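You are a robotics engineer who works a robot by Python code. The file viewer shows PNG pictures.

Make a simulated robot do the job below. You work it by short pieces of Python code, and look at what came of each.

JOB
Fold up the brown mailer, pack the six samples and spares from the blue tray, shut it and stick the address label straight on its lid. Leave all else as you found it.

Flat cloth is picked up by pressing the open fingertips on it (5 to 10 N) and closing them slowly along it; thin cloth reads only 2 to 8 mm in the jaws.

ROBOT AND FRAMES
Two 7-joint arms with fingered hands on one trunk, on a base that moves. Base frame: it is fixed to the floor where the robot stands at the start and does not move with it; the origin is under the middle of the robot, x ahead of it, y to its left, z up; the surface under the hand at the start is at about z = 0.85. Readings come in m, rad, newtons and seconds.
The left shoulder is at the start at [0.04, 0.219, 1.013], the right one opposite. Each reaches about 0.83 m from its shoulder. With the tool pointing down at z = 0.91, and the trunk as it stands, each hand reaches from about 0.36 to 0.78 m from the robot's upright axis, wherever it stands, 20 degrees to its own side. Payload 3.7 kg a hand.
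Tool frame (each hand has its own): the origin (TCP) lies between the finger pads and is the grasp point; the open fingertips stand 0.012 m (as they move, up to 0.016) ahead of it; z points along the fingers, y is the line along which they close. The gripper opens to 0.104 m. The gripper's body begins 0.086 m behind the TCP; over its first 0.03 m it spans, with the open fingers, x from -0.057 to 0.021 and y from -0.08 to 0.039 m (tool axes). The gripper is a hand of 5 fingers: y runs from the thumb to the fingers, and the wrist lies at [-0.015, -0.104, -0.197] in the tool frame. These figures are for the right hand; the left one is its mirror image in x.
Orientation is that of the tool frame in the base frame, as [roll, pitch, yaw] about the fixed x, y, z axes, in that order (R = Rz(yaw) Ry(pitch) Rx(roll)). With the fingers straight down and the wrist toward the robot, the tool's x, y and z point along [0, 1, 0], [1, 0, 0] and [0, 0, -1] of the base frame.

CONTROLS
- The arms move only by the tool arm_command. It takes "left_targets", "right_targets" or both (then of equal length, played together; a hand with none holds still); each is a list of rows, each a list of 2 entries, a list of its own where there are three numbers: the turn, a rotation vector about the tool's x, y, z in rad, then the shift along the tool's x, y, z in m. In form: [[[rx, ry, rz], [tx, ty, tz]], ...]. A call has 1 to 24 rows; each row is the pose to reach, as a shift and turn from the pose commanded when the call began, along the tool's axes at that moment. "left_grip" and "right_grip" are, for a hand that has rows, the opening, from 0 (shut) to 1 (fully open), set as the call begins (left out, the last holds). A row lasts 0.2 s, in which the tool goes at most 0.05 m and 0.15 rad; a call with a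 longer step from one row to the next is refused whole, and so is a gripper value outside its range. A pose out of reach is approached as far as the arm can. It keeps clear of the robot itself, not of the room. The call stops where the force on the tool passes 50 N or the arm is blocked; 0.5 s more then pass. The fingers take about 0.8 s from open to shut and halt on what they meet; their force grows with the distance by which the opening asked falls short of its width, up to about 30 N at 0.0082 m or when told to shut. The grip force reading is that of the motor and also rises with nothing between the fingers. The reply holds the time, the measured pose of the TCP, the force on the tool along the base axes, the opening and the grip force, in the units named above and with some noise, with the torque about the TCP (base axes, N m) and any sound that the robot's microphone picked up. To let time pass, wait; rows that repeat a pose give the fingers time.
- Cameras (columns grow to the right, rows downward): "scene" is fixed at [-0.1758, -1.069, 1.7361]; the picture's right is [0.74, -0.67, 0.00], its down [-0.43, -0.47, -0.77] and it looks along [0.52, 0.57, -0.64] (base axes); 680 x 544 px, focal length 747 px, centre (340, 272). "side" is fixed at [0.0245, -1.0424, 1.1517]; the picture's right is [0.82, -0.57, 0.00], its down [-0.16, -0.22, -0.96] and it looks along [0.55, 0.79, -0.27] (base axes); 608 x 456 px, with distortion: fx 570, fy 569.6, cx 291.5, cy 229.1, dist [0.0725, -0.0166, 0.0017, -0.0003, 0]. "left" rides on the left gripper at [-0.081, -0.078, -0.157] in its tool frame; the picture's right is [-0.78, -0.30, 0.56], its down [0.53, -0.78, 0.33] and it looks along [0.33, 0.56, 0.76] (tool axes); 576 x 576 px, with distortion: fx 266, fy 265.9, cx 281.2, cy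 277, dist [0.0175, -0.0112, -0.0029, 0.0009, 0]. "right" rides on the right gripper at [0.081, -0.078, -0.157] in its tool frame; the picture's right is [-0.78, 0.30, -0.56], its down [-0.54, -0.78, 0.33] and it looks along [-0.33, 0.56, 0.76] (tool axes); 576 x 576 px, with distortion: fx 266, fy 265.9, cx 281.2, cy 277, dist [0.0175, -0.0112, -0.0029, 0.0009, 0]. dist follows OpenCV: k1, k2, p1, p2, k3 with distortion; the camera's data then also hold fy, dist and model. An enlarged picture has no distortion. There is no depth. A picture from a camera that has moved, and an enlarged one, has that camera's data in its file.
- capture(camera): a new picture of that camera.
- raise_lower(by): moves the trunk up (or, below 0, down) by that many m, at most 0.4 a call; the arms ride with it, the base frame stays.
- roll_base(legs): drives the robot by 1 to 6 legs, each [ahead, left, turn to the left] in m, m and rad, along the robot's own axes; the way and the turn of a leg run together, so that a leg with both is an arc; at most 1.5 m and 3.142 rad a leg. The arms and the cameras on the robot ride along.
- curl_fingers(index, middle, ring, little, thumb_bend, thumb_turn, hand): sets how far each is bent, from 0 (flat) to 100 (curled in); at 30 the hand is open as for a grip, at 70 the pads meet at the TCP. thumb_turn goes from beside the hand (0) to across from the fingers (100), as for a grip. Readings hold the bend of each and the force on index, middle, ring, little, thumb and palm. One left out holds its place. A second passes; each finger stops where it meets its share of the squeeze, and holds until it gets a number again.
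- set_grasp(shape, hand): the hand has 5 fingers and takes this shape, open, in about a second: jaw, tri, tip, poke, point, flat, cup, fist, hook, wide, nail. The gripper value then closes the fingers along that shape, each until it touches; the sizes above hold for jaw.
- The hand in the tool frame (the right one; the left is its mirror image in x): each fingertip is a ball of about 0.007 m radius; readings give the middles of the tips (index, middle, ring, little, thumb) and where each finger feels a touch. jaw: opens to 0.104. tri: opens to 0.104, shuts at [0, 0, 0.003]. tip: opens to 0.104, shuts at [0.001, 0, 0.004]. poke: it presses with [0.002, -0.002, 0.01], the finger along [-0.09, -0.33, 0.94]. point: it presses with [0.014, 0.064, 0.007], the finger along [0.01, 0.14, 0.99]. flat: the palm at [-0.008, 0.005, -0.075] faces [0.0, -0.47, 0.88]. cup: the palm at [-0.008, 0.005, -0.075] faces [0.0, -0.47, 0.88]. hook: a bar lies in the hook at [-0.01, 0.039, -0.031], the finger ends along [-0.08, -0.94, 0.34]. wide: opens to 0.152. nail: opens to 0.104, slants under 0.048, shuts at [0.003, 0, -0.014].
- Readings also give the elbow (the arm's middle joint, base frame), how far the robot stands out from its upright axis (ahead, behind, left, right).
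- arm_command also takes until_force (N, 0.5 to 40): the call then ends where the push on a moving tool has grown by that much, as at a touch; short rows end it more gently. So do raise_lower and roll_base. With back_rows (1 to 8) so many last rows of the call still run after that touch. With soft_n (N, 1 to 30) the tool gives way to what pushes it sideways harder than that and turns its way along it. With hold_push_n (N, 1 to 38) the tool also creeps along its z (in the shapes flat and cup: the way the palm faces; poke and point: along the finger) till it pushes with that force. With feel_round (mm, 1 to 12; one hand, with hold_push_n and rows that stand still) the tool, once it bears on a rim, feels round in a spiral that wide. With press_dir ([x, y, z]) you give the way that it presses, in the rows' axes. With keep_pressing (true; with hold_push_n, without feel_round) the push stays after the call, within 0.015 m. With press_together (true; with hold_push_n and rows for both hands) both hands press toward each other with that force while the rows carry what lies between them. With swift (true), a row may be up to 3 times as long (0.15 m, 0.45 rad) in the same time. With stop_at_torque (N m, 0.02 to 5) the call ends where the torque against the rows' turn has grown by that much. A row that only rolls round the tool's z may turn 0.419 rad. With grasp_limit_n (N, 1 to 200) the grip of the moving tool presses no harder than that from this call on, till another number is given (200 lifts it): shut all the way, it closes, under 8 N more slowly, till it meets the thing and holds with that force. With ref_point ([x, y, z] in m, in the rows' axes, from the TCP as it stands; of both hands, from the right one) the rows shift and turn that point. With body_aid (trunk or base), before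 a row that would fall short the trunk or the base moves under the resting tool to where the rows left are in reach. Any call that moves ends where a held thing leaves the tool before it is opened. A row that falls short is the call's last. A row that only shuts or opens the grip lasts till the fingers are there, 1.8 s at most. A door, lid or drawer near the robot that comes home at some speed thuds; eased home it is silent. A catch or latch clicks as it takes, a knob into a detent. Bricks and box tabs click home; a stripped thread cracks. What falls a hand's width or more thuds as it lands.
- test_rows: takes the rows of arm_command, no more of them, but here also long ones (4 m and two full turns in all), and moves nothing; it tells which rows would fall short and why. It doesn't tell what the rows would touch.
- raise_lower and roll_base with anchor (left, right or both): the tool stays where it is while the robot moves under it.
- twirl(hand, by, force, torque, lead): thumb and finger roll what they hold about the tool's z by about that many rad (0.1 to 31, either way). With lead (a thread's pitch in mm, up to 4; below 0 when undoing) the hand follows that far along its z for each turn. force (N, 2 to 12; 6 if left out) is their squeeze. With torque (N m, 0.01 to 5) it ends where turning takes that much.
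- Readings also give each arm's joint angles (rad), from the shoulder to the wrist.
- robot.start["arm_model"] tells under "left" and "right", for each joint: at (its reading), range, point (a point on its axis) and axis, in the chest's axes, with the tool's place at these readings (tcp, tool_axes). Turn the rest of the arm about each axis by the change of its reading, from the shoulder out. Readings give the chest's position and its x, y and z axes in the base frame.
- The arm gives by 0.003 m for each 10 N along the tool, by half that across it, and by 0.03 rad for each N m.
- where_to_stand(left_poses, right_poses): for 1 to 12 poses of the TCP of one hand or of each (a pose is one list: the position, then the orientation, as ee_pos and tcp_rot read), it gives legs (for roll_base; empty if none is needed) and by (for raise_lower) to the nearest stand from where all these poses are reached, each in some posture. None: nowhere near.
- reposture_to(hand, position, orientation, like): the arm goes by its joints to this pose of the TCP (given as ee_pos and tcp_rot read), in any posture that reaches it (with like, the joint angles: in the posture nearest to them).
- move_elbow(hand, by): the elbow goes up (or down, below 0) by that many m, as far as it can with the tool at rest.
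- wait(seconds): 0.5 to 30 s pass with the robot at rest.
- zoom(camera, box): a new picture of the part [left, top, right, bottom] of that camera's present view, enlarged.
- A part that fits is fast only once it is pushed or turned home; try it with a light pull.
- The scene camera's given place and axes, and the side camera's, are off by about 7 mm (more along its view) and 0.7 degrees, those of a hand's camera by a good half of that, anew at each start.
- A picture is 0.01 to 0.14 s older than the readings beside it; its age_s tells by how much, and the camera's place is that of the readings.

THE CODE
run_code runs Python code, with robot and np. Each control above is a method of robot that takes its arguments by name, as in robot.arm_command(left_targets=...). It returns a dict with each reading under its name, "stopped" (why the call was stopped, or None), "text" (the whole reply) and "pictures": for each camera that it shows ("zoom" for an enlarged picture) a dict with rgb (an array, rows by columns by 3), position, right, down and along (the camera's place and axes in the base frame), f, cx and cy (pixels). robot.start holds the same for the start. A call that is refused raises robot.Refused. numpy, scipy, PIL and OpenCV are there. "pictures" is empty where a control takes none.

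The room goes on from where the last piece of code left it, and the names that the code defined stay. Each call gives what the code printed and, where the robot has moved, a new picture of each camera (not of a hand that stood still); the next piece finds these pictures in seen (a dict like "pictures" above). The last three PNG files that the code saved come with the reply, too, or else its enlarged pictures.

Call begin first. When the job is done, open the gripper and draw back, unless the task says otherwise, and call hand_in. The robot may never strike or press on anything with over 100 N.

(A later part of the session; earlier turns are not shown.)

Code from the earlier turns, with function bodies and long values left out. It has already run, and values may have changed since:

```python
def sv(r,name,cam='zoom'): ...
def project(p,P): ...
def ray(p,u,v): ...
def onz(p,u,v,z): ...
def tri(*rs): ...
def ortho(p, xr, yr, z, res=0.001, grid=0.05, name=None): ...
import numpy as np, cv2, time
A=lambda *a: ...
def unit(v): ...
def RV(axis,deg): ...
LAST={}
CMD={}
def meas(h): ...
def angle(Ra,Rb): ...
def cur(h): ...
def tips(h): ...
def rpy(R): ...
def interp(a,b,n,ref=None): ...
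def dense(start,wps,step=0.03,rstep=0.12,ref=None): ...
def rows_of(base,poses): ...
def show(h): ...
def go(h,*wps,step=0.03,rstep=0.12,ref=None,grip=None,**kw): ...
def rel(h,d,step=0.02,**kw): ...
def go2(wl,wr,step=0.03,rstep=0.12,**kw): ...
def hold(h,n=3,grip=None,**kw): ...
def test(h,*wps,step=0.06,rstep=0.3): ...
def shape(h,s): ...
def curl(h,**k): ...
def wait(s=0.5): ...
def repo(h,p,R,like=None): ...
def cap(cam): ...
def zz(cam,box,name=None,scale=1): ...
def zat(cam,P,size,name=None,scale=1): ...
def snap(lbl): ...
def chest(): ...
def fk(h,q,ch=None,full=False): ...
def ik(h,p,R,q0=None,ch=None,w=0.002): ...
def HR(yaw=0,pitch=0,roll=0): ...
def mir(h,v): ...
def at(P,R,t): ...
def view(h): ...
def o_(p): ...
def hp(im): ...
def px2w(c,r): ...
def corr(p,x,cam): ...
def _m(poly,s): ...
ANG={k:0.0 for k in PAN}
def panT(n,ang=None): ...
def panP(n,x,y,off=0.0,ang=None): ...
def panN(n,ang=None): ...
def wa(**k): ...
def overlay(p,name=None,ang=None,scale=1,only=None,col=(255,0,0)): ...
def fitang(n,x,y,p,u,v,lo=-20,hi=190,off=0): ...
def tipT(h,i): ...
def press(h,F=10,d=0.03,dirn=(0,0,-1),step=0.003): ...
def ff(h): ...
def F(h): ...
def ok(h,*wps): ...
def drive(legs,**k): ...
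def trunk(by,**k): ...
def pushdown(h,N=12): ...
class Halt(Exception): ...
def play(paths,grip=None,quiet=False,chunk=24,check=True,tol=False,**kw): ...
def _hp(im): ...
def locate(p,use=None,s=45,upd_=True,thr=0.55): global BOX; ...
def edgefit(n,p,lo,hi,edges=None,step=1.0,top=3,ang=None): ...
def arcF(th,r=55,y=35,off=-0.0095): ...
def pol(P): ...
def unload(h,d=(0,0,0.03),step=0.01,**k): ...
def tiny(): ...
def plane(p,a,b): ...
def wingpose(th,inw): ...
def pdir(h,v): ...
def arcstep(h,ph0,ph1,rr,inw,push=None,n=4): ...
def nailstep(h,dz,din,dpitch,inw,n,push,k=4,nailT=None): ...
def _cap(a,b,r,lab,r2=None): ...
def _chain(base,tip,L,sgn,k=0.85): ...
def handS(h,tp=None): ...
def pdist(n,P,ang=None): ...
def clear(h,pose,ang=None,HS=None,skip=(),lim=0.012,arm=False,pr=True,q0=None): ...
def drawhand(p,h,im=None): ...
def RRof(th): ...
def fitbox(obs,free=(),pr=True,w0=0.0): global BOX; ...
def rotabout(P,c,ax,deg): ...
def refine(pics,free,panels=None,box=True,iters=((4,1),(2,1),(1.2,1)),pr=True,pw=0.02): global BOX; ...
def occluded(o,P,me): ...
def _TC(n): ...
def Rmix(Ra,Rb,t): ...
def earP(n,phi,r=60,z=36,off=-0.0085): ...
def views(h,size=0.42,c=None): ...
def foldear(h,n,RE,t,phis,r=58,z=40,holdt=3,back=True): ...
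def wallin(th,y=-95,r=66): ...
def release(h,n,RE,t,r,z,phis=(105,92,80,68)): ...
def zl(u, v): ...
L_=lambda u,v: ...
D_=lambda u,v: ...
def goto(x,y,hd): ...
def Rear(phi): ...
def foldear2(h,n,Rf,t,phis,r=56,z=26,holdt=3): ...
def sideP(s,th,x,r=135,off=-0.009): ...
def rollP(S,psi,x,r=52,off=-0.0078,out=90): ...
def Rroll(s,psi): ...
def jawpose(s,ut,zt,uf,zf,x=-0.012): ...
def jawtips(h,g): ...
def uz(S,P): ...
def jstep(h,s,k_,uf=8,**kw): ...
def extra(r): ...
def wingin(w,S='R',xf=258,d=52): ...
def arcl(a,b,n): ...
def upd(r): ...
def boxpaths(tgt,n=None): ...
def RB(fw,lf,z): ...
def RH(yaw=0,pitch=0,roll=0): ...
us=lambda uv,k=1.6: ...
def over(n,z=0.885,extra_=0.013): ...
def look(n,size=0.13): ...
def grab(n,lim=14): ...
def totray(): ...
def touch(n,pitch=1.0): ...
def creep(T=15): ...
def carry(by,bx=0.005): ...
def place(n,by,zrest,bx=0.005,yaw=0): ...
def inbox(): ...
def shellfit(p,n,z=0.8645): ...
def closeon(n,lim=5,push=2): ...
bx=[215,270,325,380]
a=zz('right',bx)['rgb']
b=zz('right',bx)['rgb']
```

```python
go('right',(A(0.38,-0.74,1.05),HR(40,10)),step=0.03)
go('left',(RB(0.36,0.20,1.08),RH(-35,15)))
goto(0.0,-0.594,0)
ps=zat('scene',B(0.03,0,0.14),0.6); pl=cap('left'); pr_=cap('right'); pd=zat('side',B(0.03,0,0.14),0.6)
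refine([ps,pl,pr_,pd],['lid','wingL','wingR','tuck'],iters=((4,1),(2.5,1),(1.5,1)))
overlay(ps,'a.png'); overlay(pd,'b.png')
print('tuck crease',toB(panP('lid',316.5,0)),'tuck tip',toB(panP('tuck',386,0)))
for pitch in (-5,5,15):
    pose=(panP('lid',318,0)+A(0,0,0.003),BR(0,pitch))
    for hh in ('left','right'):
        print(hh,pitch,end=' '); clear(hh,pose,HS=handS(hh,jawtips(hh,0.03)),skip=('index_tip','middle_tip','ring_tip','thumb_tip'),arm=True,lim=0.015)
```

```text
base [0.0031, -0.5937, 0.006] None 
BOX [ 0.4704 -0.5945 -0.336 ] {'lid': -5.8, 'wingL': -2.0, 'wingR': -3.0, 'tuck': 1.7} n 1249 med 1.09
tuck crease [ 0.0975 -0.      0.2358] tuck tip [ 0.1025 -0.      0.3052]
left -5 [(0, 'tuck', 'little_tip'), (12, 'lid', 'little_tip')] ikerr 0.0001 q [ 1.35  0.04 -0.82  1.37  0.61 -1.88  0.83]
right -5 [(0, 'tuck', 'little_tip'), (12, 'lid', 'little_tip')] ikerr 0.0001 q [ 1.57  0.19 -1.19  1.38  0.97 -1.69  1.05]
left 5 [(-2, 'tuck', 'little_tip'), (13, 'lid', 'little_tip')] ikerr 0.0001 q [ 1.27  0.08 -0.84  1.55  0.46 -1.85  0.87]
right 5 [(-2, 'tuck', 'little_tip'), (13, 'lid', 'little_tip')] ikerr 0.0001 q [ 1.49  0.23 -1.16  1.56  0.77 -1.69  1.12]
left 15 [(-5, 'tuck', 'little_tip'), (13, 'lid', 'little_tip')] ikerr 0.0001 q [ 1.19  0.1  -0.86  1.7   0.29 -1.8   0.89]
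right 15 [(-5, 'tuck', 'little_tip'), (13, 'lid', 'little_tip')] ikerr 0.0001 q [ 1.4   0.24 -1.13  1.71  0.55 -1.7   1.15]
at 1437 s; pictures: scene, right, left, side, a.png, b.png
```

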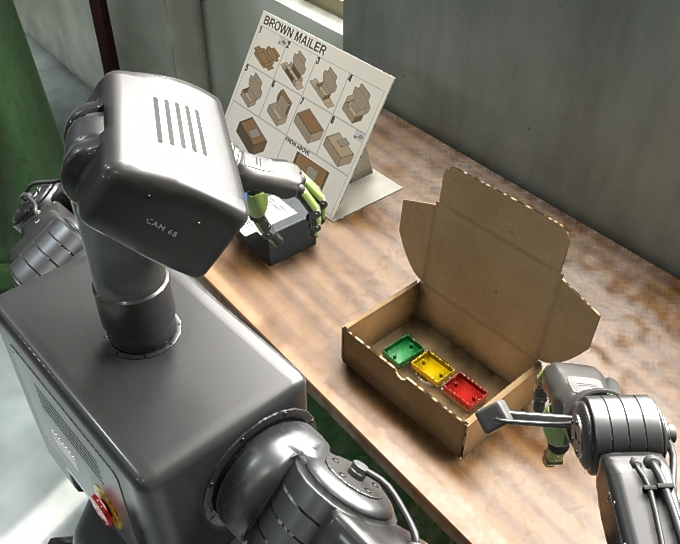

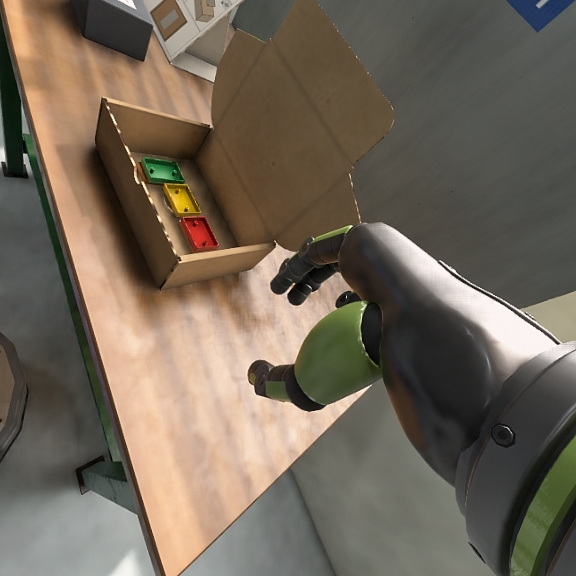

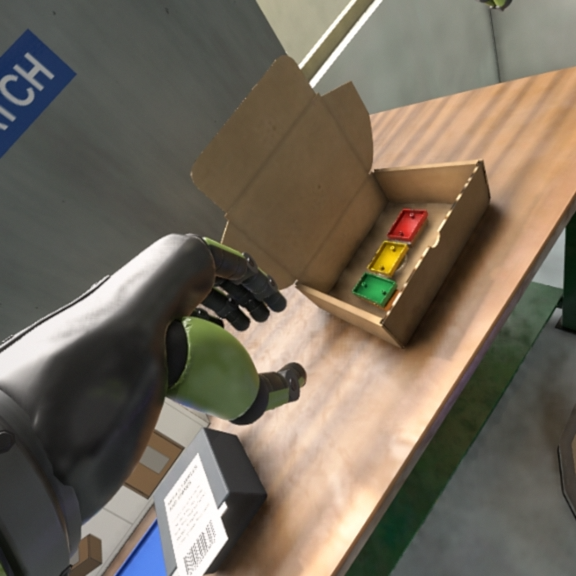

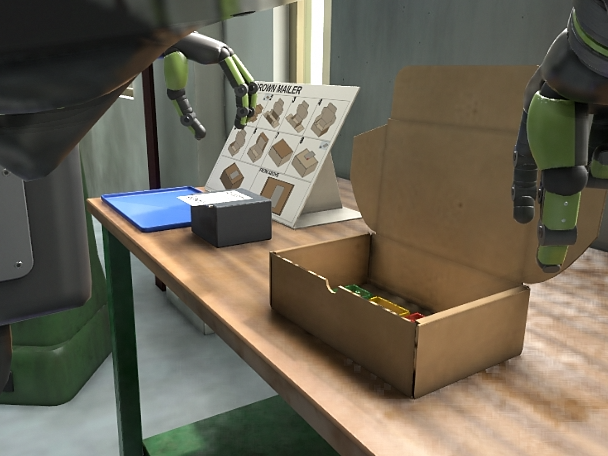

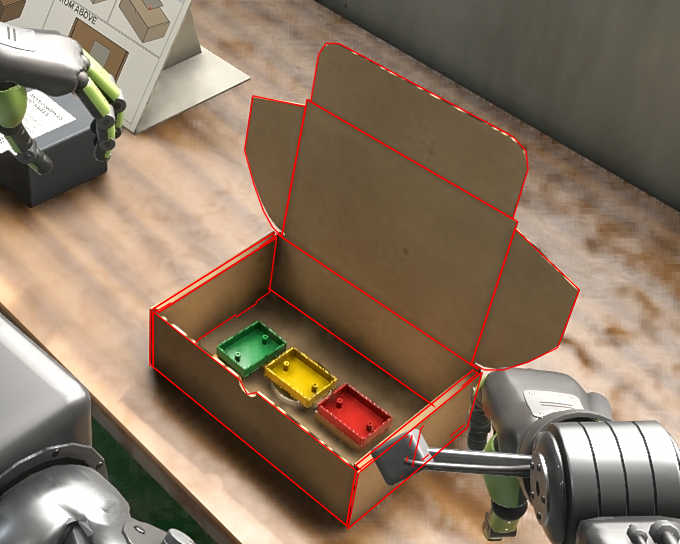

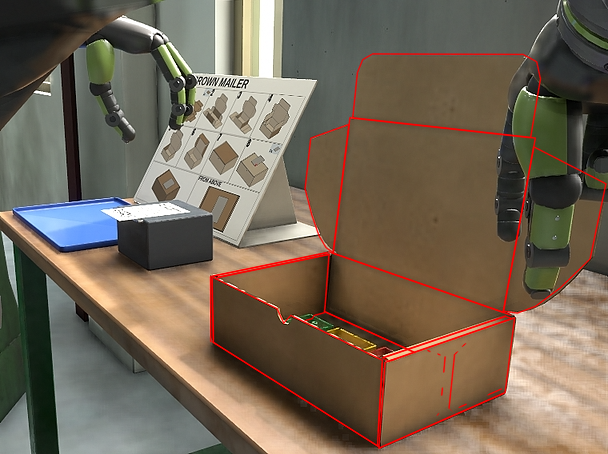

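```python
def pinpose(hh,y,fx=311,dz=0,pitch=3):
    R=BR(0,pitch); return (panP('lid',fx,y*1000)+A(0,0,dz)-R@A(0,0,0.003),R)
def topin(hh,y):
    s=1 if hh=='left' else -1
    wps=[pinpose(hh,s*0.25,dz=0.02),pinpose(hh,s*0.13,dz=0.02),pinpose(hh,y,dz=0.02),pinpose(hh,y)]
    HS=handS(hh,jawtips(hh,0.5))
    for w in wps: clear(hh,w,HS=HS,arm=True,lim=0.025)
    p,R=cur(hh)
    go(hh,(B(0.0,s*0.26,0.25),BR(0,8)),wps[0],grip=0.5,grasp_limit_n=200,step=0.03)
    q=go(hh,*wps[1:3],step=0.005,until_force=3); 
    if q['stopped']: raise Halt('bump')
    q=go(hh,wps[3],step=0.004,until_force=3); show(hh)
topin('left',-0.015)
zat('side',B(0.09,0,0.24),0.35,'a.png'); zat('left',B(0.09,0,0.24),0.2,'b.png')
```

```text
[] ikerr 0.0000 q [ 1.16  0.63 -0.54  1.71  0.78 -1.78  0.52]
[] ikerr 0.0001 q [ 1.23  0.38 -0.69  1.7   0.64 -1.86  0.72]
[(17, 'tuck', 'palm')] ikerr 0.0001 q [ 1.33  0.03 -0.84  1.47  0.5  -1.86  0.88]
[(-2, 'tuck', 'palm'), (24, 'lid', 'thumb_tip')] ikerr 0.0001 q [ 1.28  0.04 -0.85  1.5   0.47 -1.84  0.88]
left p [ 0.5666 -0.61    1.0838] rpy [177.    0.1  89.7] F [0.5, 1.1, -0.2] gap 0.051 ff [0.0, 0.0, 0.0, 0.1, 0.0, 0.1] q [ 1.44  0.16 -1.09  1.51  0.73 -1.73  1.06]
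at 1454 s; pictures: scene, left, side, a.png, b.png
```

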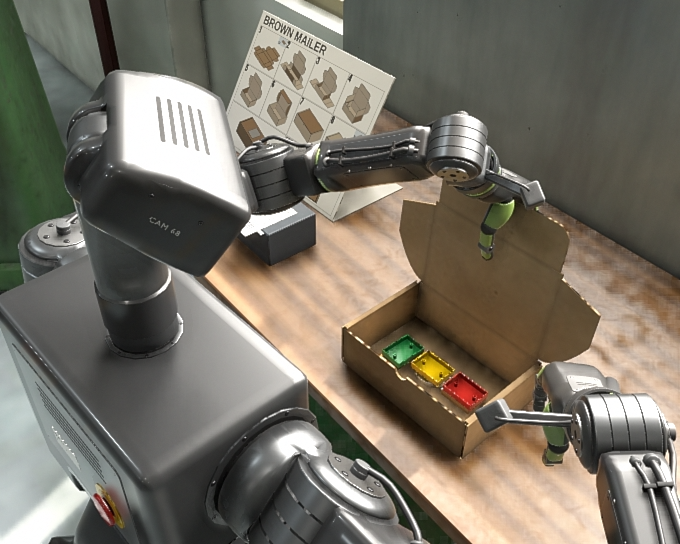

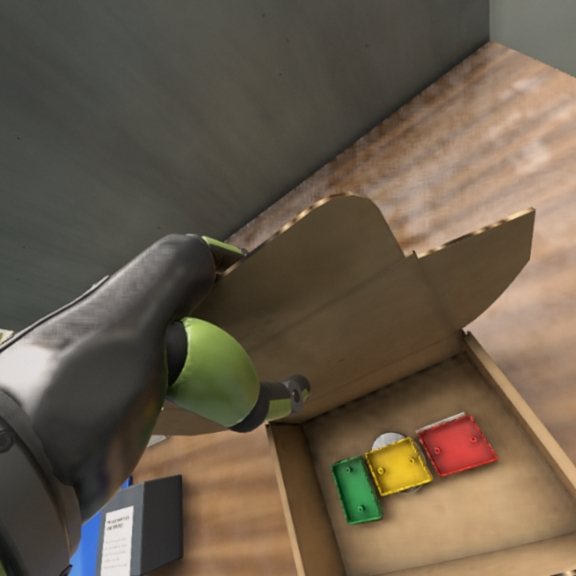

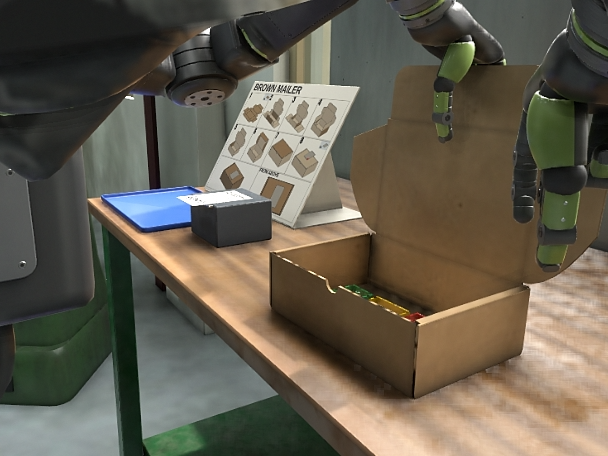

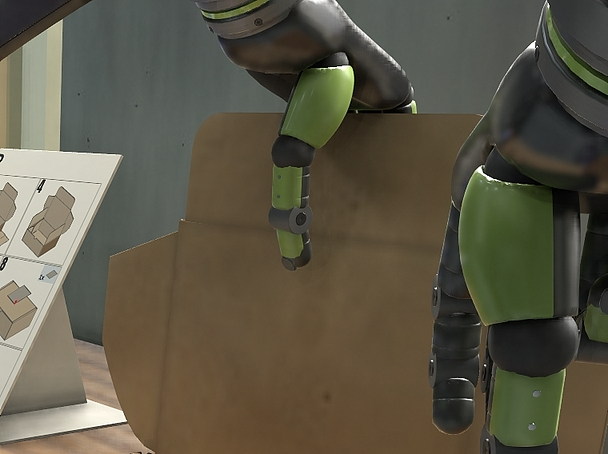

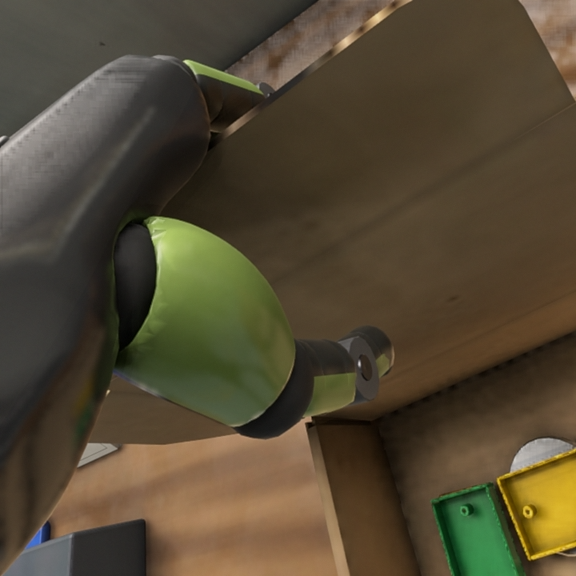

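```python
rel('left',(0,0,0.002),step=0.002)
hold('left',7,grip=0,grasp_limit_n=20); show('left'); print(LAST['left_touch'])
pushdown('left',12)
go('right',(A(0.40,-0.83,1.05),HR(70,5)),step=0.03)
shape('right','point'); curl('right',index=0); wait(0.5); tr=tipT('right',0); print(tr)
def wingP(S,phi,fx=255,d=50,off=-0.0078,lid=None):
    s=1 if S=='L' else -1; a=wa(**{'wing'+S:phi}); 
    if lid is not None: a['lid']=lid
    return panP('wing'+S,fx,s*(114.5+d),off,a)
for phi,yaw in ((-25,100),(0,100),(30,95),(60,85),(95,70)):
    w=at(wingP('R',phi),BR(yaw,0),tr); print(phi,toB(w[0]+w[1]@tr).round(3),end=' '); clear('right',w,ang=wa(wingR=max(phi,-3)),skip=('index_tip',),arm=True,lim=0.03)
zat('side',B(0.09,0,0.24),0.35,'a.png')
```

```text
left p [ 0.5674 -0.6096  1.0857] rpy [177.2   0.1  89.4] F [0.1, -0.2, -0.2] gap 0.0 ff [11.4, 2.8, 3.6, 1.6, 19.5, 0.0] q [ 1.45  0.16 -1.09  1.51  0.74 -1.73  1.06]
[[-0.0082, -0.0029, 0.0042], [0.0103, -0.0038, 0.0021], [0.0275, -0.0035, -0.0002], [0.042, -0.002, -0.0135], [-0.001, -0.006, 0.0029]]
left p [ 0.5669 -0.6111  1.0852] rpy [176.7   0.2  89.4] F [0.5, 0.2, 12.6] gap 0.0 ff [13.8, 2.9, 3.7, 1.5, 22.1, 0.1] q [ 1.44  0.16 -1.09  1.51  0.73 -1.72  1.06]
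[ 0.0098  0.0675 -0.0011]
-25 [ 0.119 -0.157  0.172] [(12, 'wingR', 'index')] ikerr 0.0005 q [ 1.53  0.31 -0.92  0.35  1.6  -1.81 -1.62]
0 [ 0.099 -0.164  0.174] [(-5, 'wingR', 'index')] ikerr 0.0002 q [ 1.43  0.45 -0.89  0.66  1.66 -1.82 -1.47]
30 [ 0.073 -0.162  0.177] [(-6, 'wingR', 'index')] ikerr 0.0001 q [ 1.32  0.6  -0.85  1.03  1.71 -1.75 -1.21]
60 [ 0.052 -0.146  0.179] [(-7, 'wingR', 'index')] ikerr 0.0000 q [ 1.21  0.73 -0.81  1.37  1.72 -1.62 -0.9 ]
95 [ 0.041 -0.118  0.18 ] [(-6, 'wingR', 'index')] ikerr 0.0000 q [ 1.14  0.82 -0.8   1.68  1.61 -1.46 -0.48]
at 1466 s; pictures: scene, right, left, side, a.png
```

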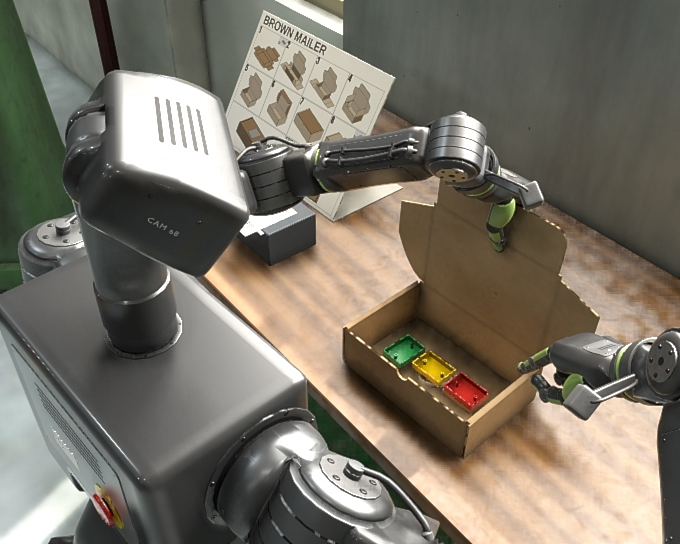

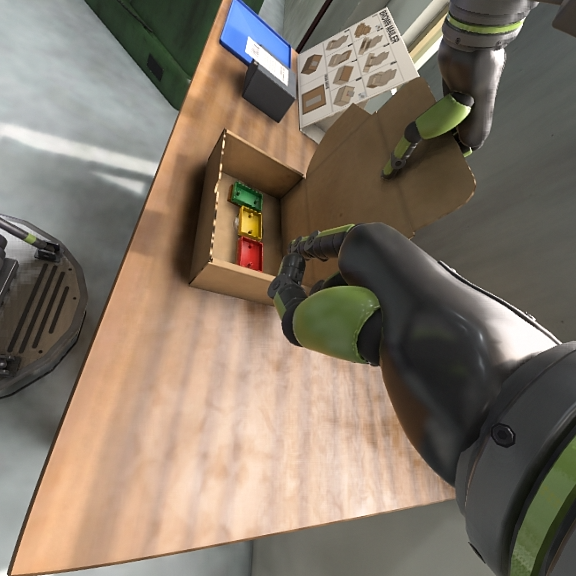

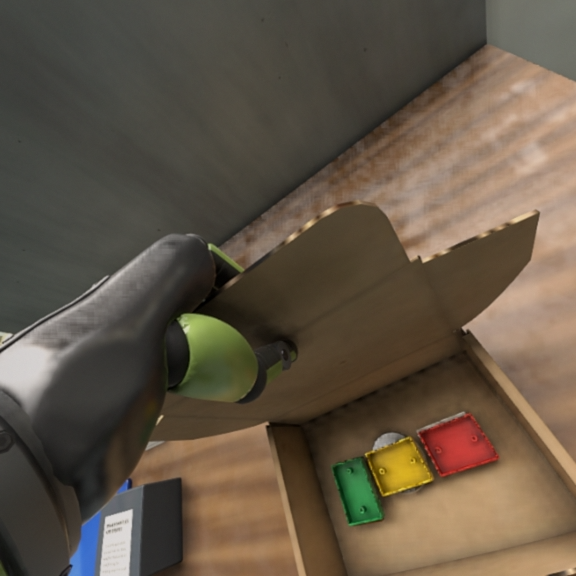

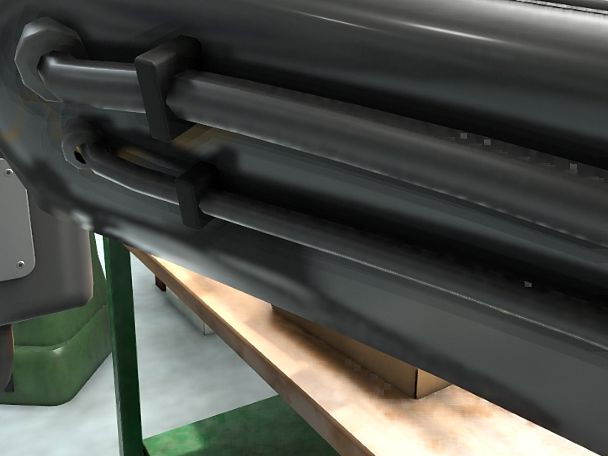

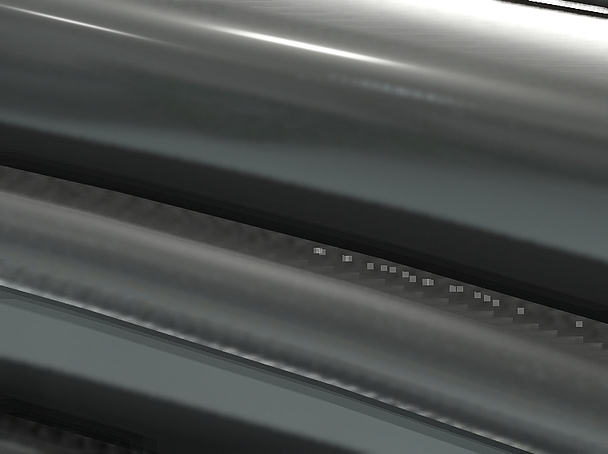

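```python
print(LAST['right_bend'],LAST['right_shape'])
hold('right',2,grasp_limit_n=200); shape('right','point'); print(tipT('right',0)); curl('right',index=0); wait(1); tr=tipT('right',0); print(tr,LAST['right_bend'])
show('left'); print(LAST.get('left_still pressing with'))
tiny()
```

```text
[23.0, 100.0, 100.0, 100.0, 99.0, 87.0] fingers
[0.0121 0.0592 0.003 ]
[ 0.0108  0.0884 -0.0148] [7.0, 100.0, 100.0, 100.0, 99.0, 87.0]
left p [ 0.5665 -0.6102  1.0834] rpy [176.8   0.3  89.2] F [0.0, 0.1, 11.3] gap 0.0 ff [10.9, 3.5, 3.3, 3.6, 21.7, 0.0] q [ 1.44  0.16 -1.09  1.51  0.73 -1.72  1.06]
12
at 1470 s; pictures: scene, right, side, z.png
```

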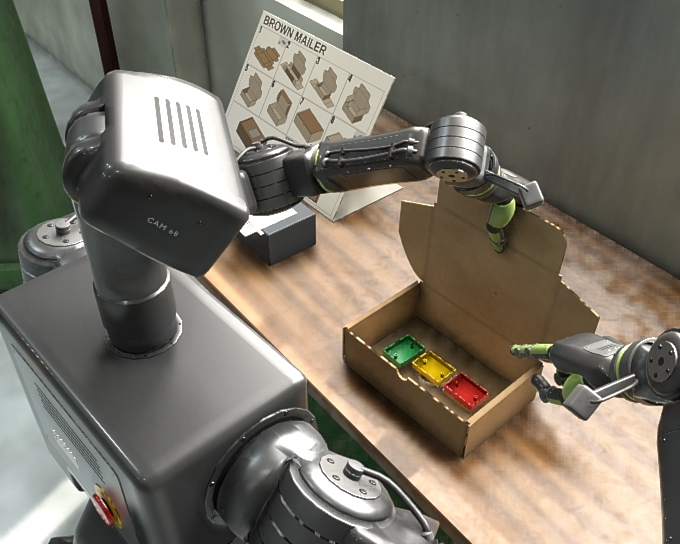

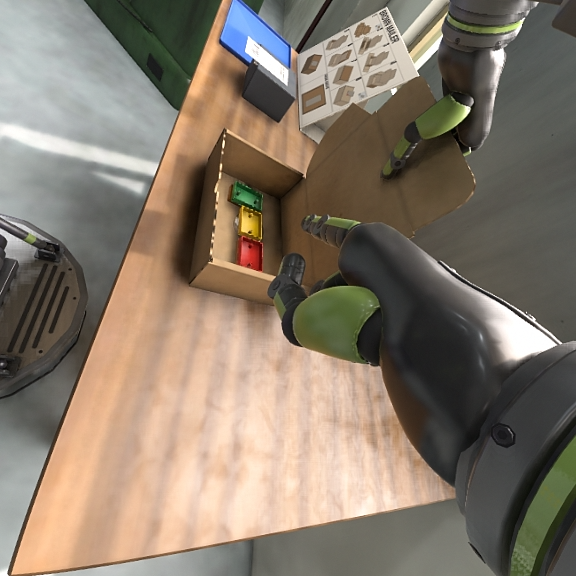

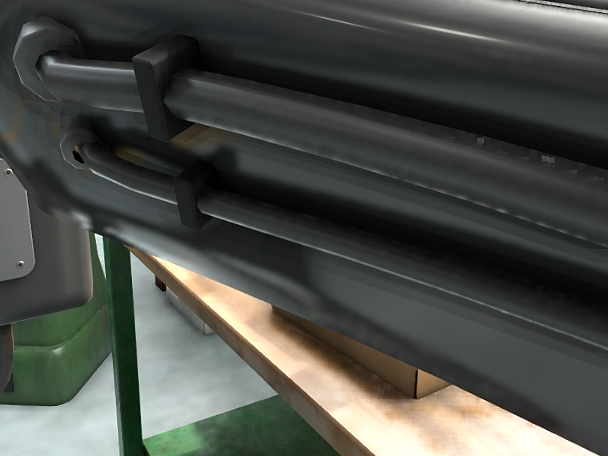

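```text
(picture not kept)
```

```python
curl('right',index=0); wait(1); tr=tipT('right',0); print(tr,LAST['right_bend'])
ps=zat('scene',B(0.03,0,0.14),0.6); pl=cap('left'); pr_=cap('right')
refine([ps,pl,pr_],['lid','wingL','wingR','tuck'],iters=((3,1),(1.5,1)))
def wingW(hh,phi,yaw,**k):
    S='L' if hh=='left' else 'R'; s=1 if hh=='left' else -1
    return at(wingP(S,phi,**k),BR(-s*yaw,0),tipT0[hh])
tipT0={'right':tr,'left':mir('left',tr)}
WP=[(-25,95),(0,95),(15,92),(30,88),(45,82),(60,76),(75,70),(88,65),(98,62)]
pre=[at(B(0.02,-0.225,0.18),BR(80,0),tr),at(B(0.12,-0.215,0.175),BR(93,0),tr)]
for w in pre: clear('right',w,arm=True,lim=0.03)
for phi,yaw in WP:
    w=wingW('right',phi,yaw); print(phi,toB(w[0]+w[1]@tr).round(3),end=' '); clear('right',w,ang=wa(wingR=max(phi,-3)),skip=('index_tip',),arm=True,lim=0.03)
print(ok('right',*pre,*[wingW('right',*k) for k in WP]))
overlay(ps,'a.png')
```

```text
[ 0.0128  0.0963 -0.0247] [0.0, 100.0, 100.0, 100.0, 99.0, 87.0]
BOX [ 0.4721 -0.595  -0.0504] {'lid': -3.2, 'wingL': -3.4, 'wingR': -4.1, 'tuck': -0.7} n 822 med 0.97
[] ikerr 0.0000 q [ 1.04  1.   -0.7   1.43  1.8  -1.62 -1.02]
[] ikerr 0.0039 q [ 1.54  0.39 -0.92  0.16  1.56 -1.8  -1.78]
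-25 [ 0.115 -0.157  0.173] [(16, 'wingR', 'index')] ikerr 0.0003 q [ 1.45  0.41 -0.9   0.47  1.62 -1.76 -1.56]
0 [ 0.095 -0.164  0.175] [(-2, 'wingR', 'index')] ikerr 0.0002 q [ 1.37  0.53 -0.88  0.72  1.66 -1.77 -1.44]
15 [ 0.082 -0.165  0.175] [(-1, 'wingR', 'index')] ikerr 0.0001 q [ 1.29  0.62 -0.85  0.94  1.69 -1.73 -1.3 ]
30 [ 0.069 -0.162  0.176] [(0, 'wingR', 'index')] ikerr 0.0001 q [ 1.22  0.71 -0.82  1.13  1.71 -1.67 -1.15]
45 [ 0.057 -0.155  0.177] [(0, 'wingR', 'index')] ikerr 0.0000 q [ 1.15  0.8  -0.79  1.34  1.71 -1.59 -0.97]
60 [ 0.048 -0.146  0.177] [(1, 'wingR', 'index')] ikerr 0.0000 q [ 1.09  0.87 -0.77  1.51  1.7  -1.5  -0.79]
75 [ 0.041 -0.135  0.178] [(2, 'wingR', 'index')] ikerr 0.0000 q [ 1.04  0.92 -0.76  1.66  1.66 -1.43 -0.61]
88 [ 0.037 -0.124  0.178] [(2, 'wingR', 'index')] ikerr 0.0000 q [ 1.02  0.95 -0.76  1.77  1.6  -1.38 -0.45]
98 [ 0.036 -0.115  0.178] [(2, 'wingR', 'index')] ikerr 0.0000 q [ 1.01  0.95 -0.76  1.83  1.56 -1.36 -0.35]
  TEST right right hand would fall short: row 6 (row 6: the arm is stretched; short by 0.005 m and 0.017 rad; another posture of the arm reaches the last pose; with body_aid the robot looks for a place from which the rows are in reach)
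right fingertips at the last pose, as now bent (base frame): [[0.509, -0.713, 1.027], [0.479, -0.814, 1.06], [0.491, -0.824, 1.066], [0.502, -0.829, 1.07], [0.473, -0.767, 1.03]
False
at 1473 s; pictures: scene, right, side, a.png
```

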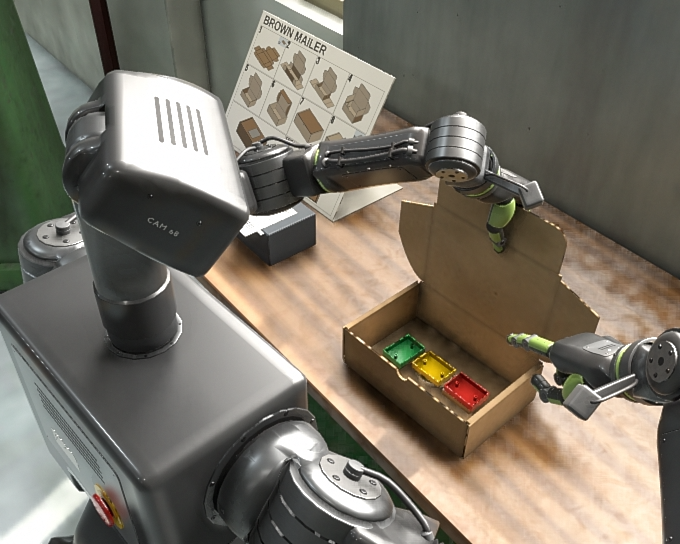

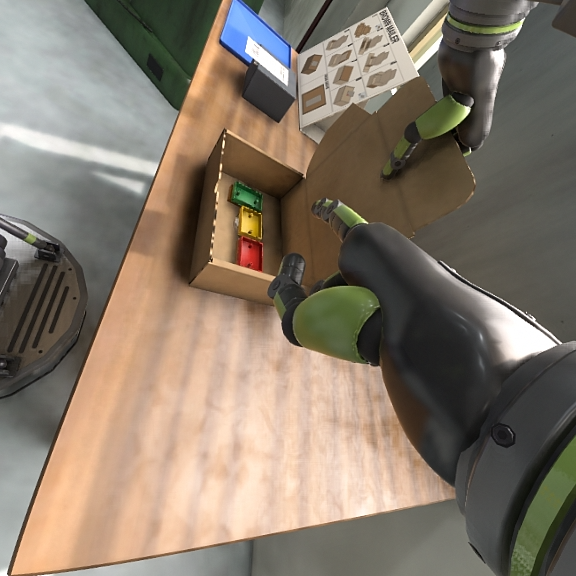

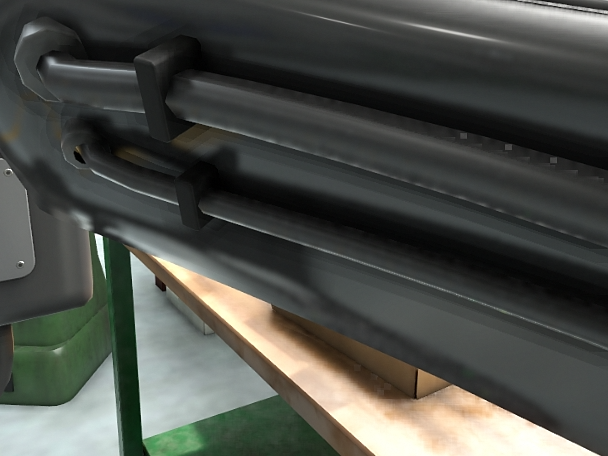

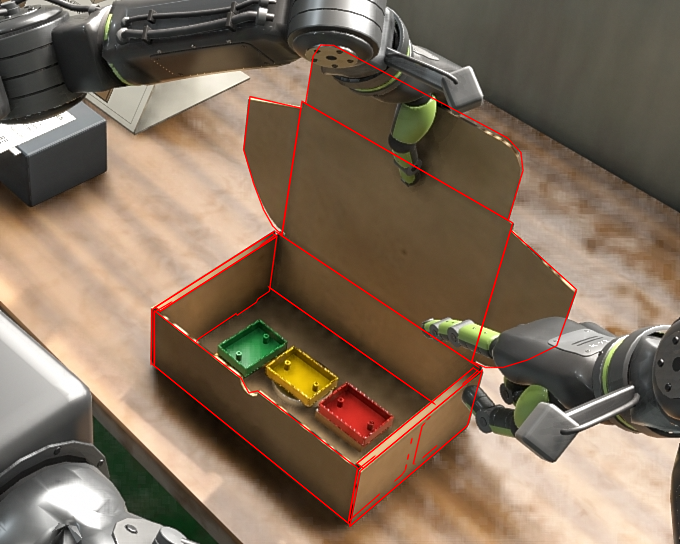

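```python
drive([[0.045,0,0]],anchor='left'); CMD.pop('right',None); show('left'); print(LAST.get('left_still pressing with'))
pushdown('left',12)
ps=zat('scene',B(0.03,0,0.14),0.6); pl=cap('left'); pr_=cap('right')
refine([ps,pl,pr_],['lid','wingL','wingR','tuck'],iters=((3,1),(1.5,1)))
pre=[at(B(0.02,-0.225,0.18),BR(80,0),tr),at(B(0.118,-0.212,0.175),BR(93,0),tr)]
go('right',*pre,step=0.02)
q=go('right',wingW('right',-25,95),wingW('right',-8,95),step=0.005,until_force=3); print(q['stopped']); show('right')
zat('scene',B(0.07,-0.14,0.18),0.3,'a.png'); zat('left',B(0.09,-0.16,0.18),0.2,'b.png')
```

```text
base [0.0443, -0.5955, 0.007] None 
left p [ 0.5663 -0.6116  1.082 ] rpy [176.9   0.3  89. ] F [-0.1, -0.7, 11.6] gap 0.0 ff [8.2, 4.3, 3.0, 4.8, 20.5, 0.0] q [ 1.41  0.18 -1.07  1.7   0.74 -1.84  1.15]
12
left p [ 0.5667 -0.6107  1.083 ] rpy [176.9   0.3  89. ] F [-0.8, 1.0, 11.9] gap 0.0 ff [8.5, 4.2, 2.9, 4.9, 21.1, 0.0] q [ 1.41  0.18 -1.07  1.7   0.73 -1.84  1.15]
BOX [ 0.4722 -0.5951 -0.2238] {'lid': -3.5, 'wingL': -1.6, 'wingR': -4.0, 'tuck': 3.3} n 885 med 0.91
None
right p [ 0.5941 -0.8534  0.9994] rpy [ 179.8    0.1 -175.2] F [0.8, 0.0, 0.2] gap 0.0505 ff [0.0, 0.0, 0.1, 0.0, 0.1, 0.0] q [ 1.23  0.66 -0.78  1.07  1.69 -1.76 -1.27]
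at 1483 s; pictures: scene, right, side, a.png, b.png
```

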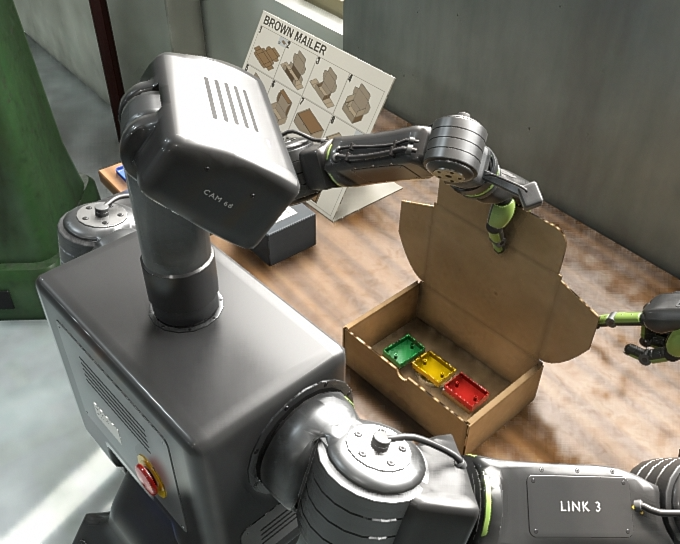

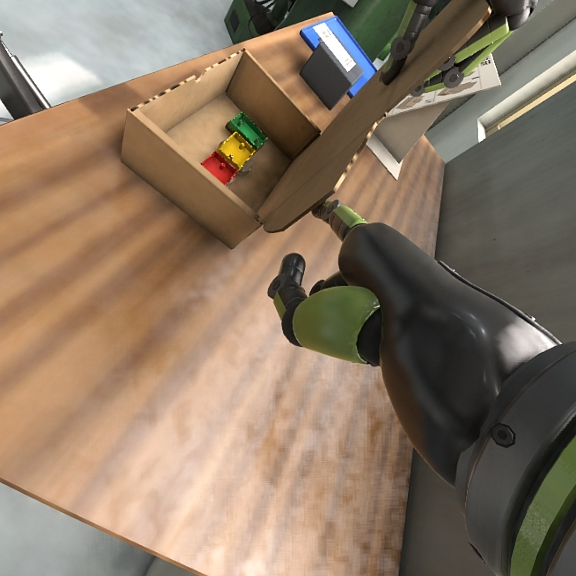

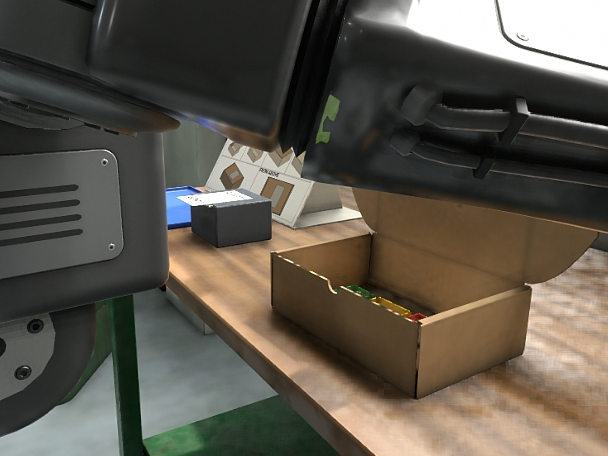

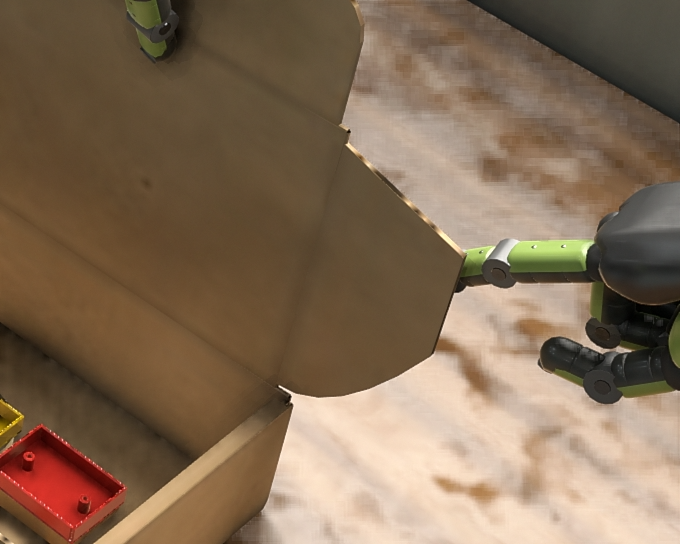

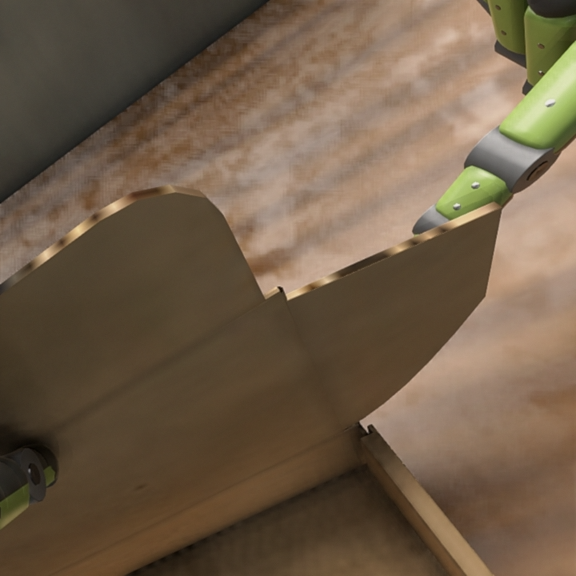

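```python
q=go('right',*[wingW('right',*k) for k in WP[1:6]],step=0.004,rstep=0.03,until_force=6); print(q['stopped']); show('right'); show('left')
ANG['wingR']=55
ps=zat('scene',B(0.03,0,0.14),0.6); pl=cap('left'); pr_=cap('right')
refine([ps,pl,pr_],['lid','wingR','tuck'],iters=((6,1),(3,1),(1.5,1)))
overlay(ps,'a.png'); zat('right',B(0.06,-0.125,0.085),0.15,'b.png')
```

```text
None
right p [ 0.5086 -0.839   1.002 ] rpy [179.9  -0.1 165.6] F [1.8, -2.4, -0.7] gap 0.0491 ff [2.3, 0.0, 0.1, 0.1, 0.1, 0.0] q [ 0.96  0.96 -0.66  1.73  1.71 -1.5  -0.69]
left p [ 0.5673 -0.6105  1.0826] rpy [176.8   0.5  89.3] F [-0.5, 1.5, 12.1] gap 0.0 ff [12.5, 4.5, 2.0, 1.9, 21.6, 0.0] q [ 1.4   0.18 -1.08  1.7   0.73 -1.84  1.16]
BOX [ 0.4733 -0.5954 -0.51  ] {'lid': -2.7, 'wingR': 57.2, 'tuck': 0.3} n 925 med 0.93
at 1489 s; pictures: scene, right, side, a.png, b.png
```

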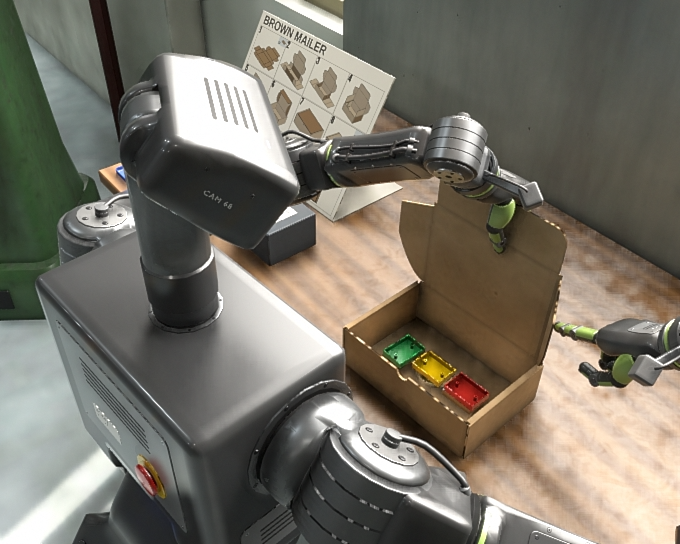

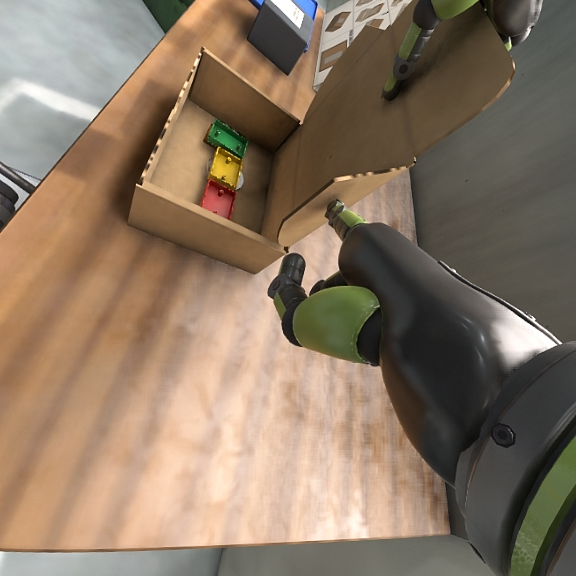

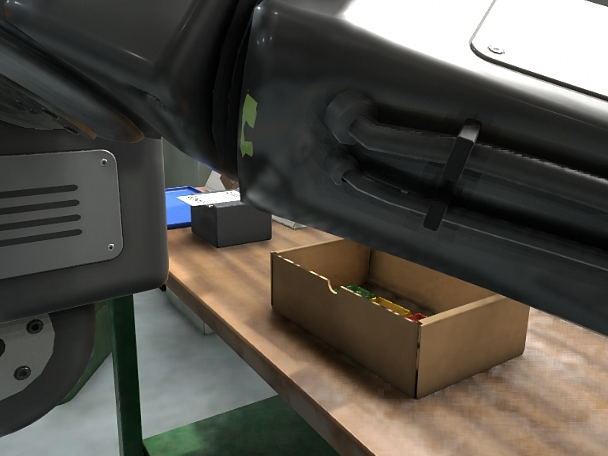

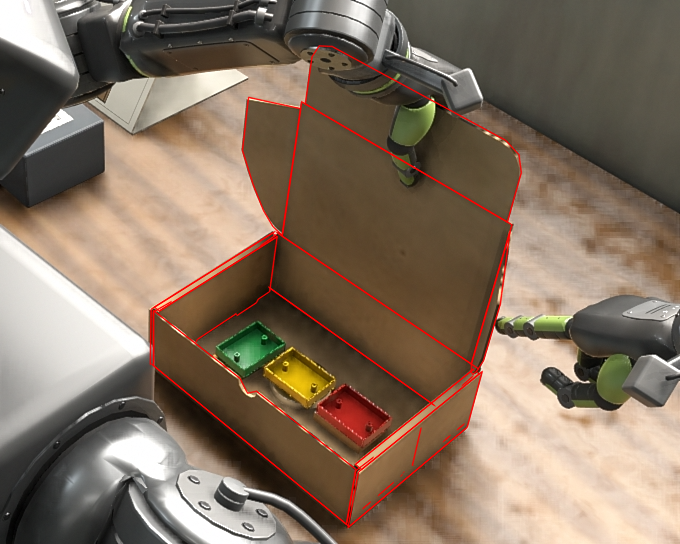

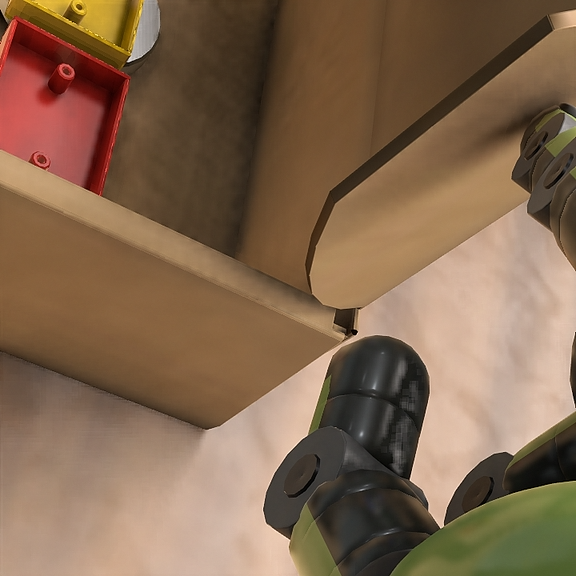

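```python
q=go('right',*[wingW('right',*k) for k in [(75,70),(88,65),(100,62)]],step=0.004,rstep=0.03,until_force=6); print(q['stopped']); show('right')
ANG['wingR']=97
ps=zat('scene',B(0.03,0,0.14),0.6); pl=cap('left'); pr_=cap('right')
refine([ps,pl,pr_],['lid','wingR','tuck'],iters=((4,1),(3,1),(1.5,1)))
for i in range(3): wait(3); print(LAST['right_mean force'],ff('right'))
q=go('right',*[wingW('right',*k) for k in [(88,65),(75,70),(60,76),(45,82),(30,84)]],step=0.006,rstep=0.04,until_force=6)
ANG['wingR']=70
ps=zat('scene',B(0.03,0,0.14),0.6); pl=cap('left'); pr_=cap('right')
refine([ps,pl,pr_],['lid','wingR','tuck'],iters=((9,1),(6,1),(3,1),(1.5,1)))
overlay(ps,'a.png'); overlay(pl,'b.png')
```

```text
None
right p [ 0.4722 -0.8004  1.0036] rpy [179.9   0.1 151.8] F [-0.4, -1.2, 0.3] gap 0.0536 ff [1.3, 0.1, 0.1, 0.0, 0.1, 0.0] q [ 0.92  1.04 -0.69  2.03  1.56 -1.34 -0.25]
BOX [ 0.4731 -0.5963 -0.327 ] {'lid': -3.2, 'wingR': 103.3, 'tuck': 3.0} n 938 med 0.9
[-0.12, -1.32, -0.1] [1.5, 0.0, 0.1, 0.0, 0.0, 0.0]
[-0.4, -1.14, 0.07] [1.3, 0.0, 0.0, 0.0, 0.1, 0.0]
[-0.23, -1.07, -0.13] [0.3, 0.0, 0.1, 0.0, 0.1, 0.0]
BOX [ 0.4728 -0.5962 -0.0877] {'lid': -4.7, 'wingR': 79.9, 'tuck': 6.4} n 897 med 0.98
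at 1506 s; pictures: scene, right, side, a.png, b.png
```

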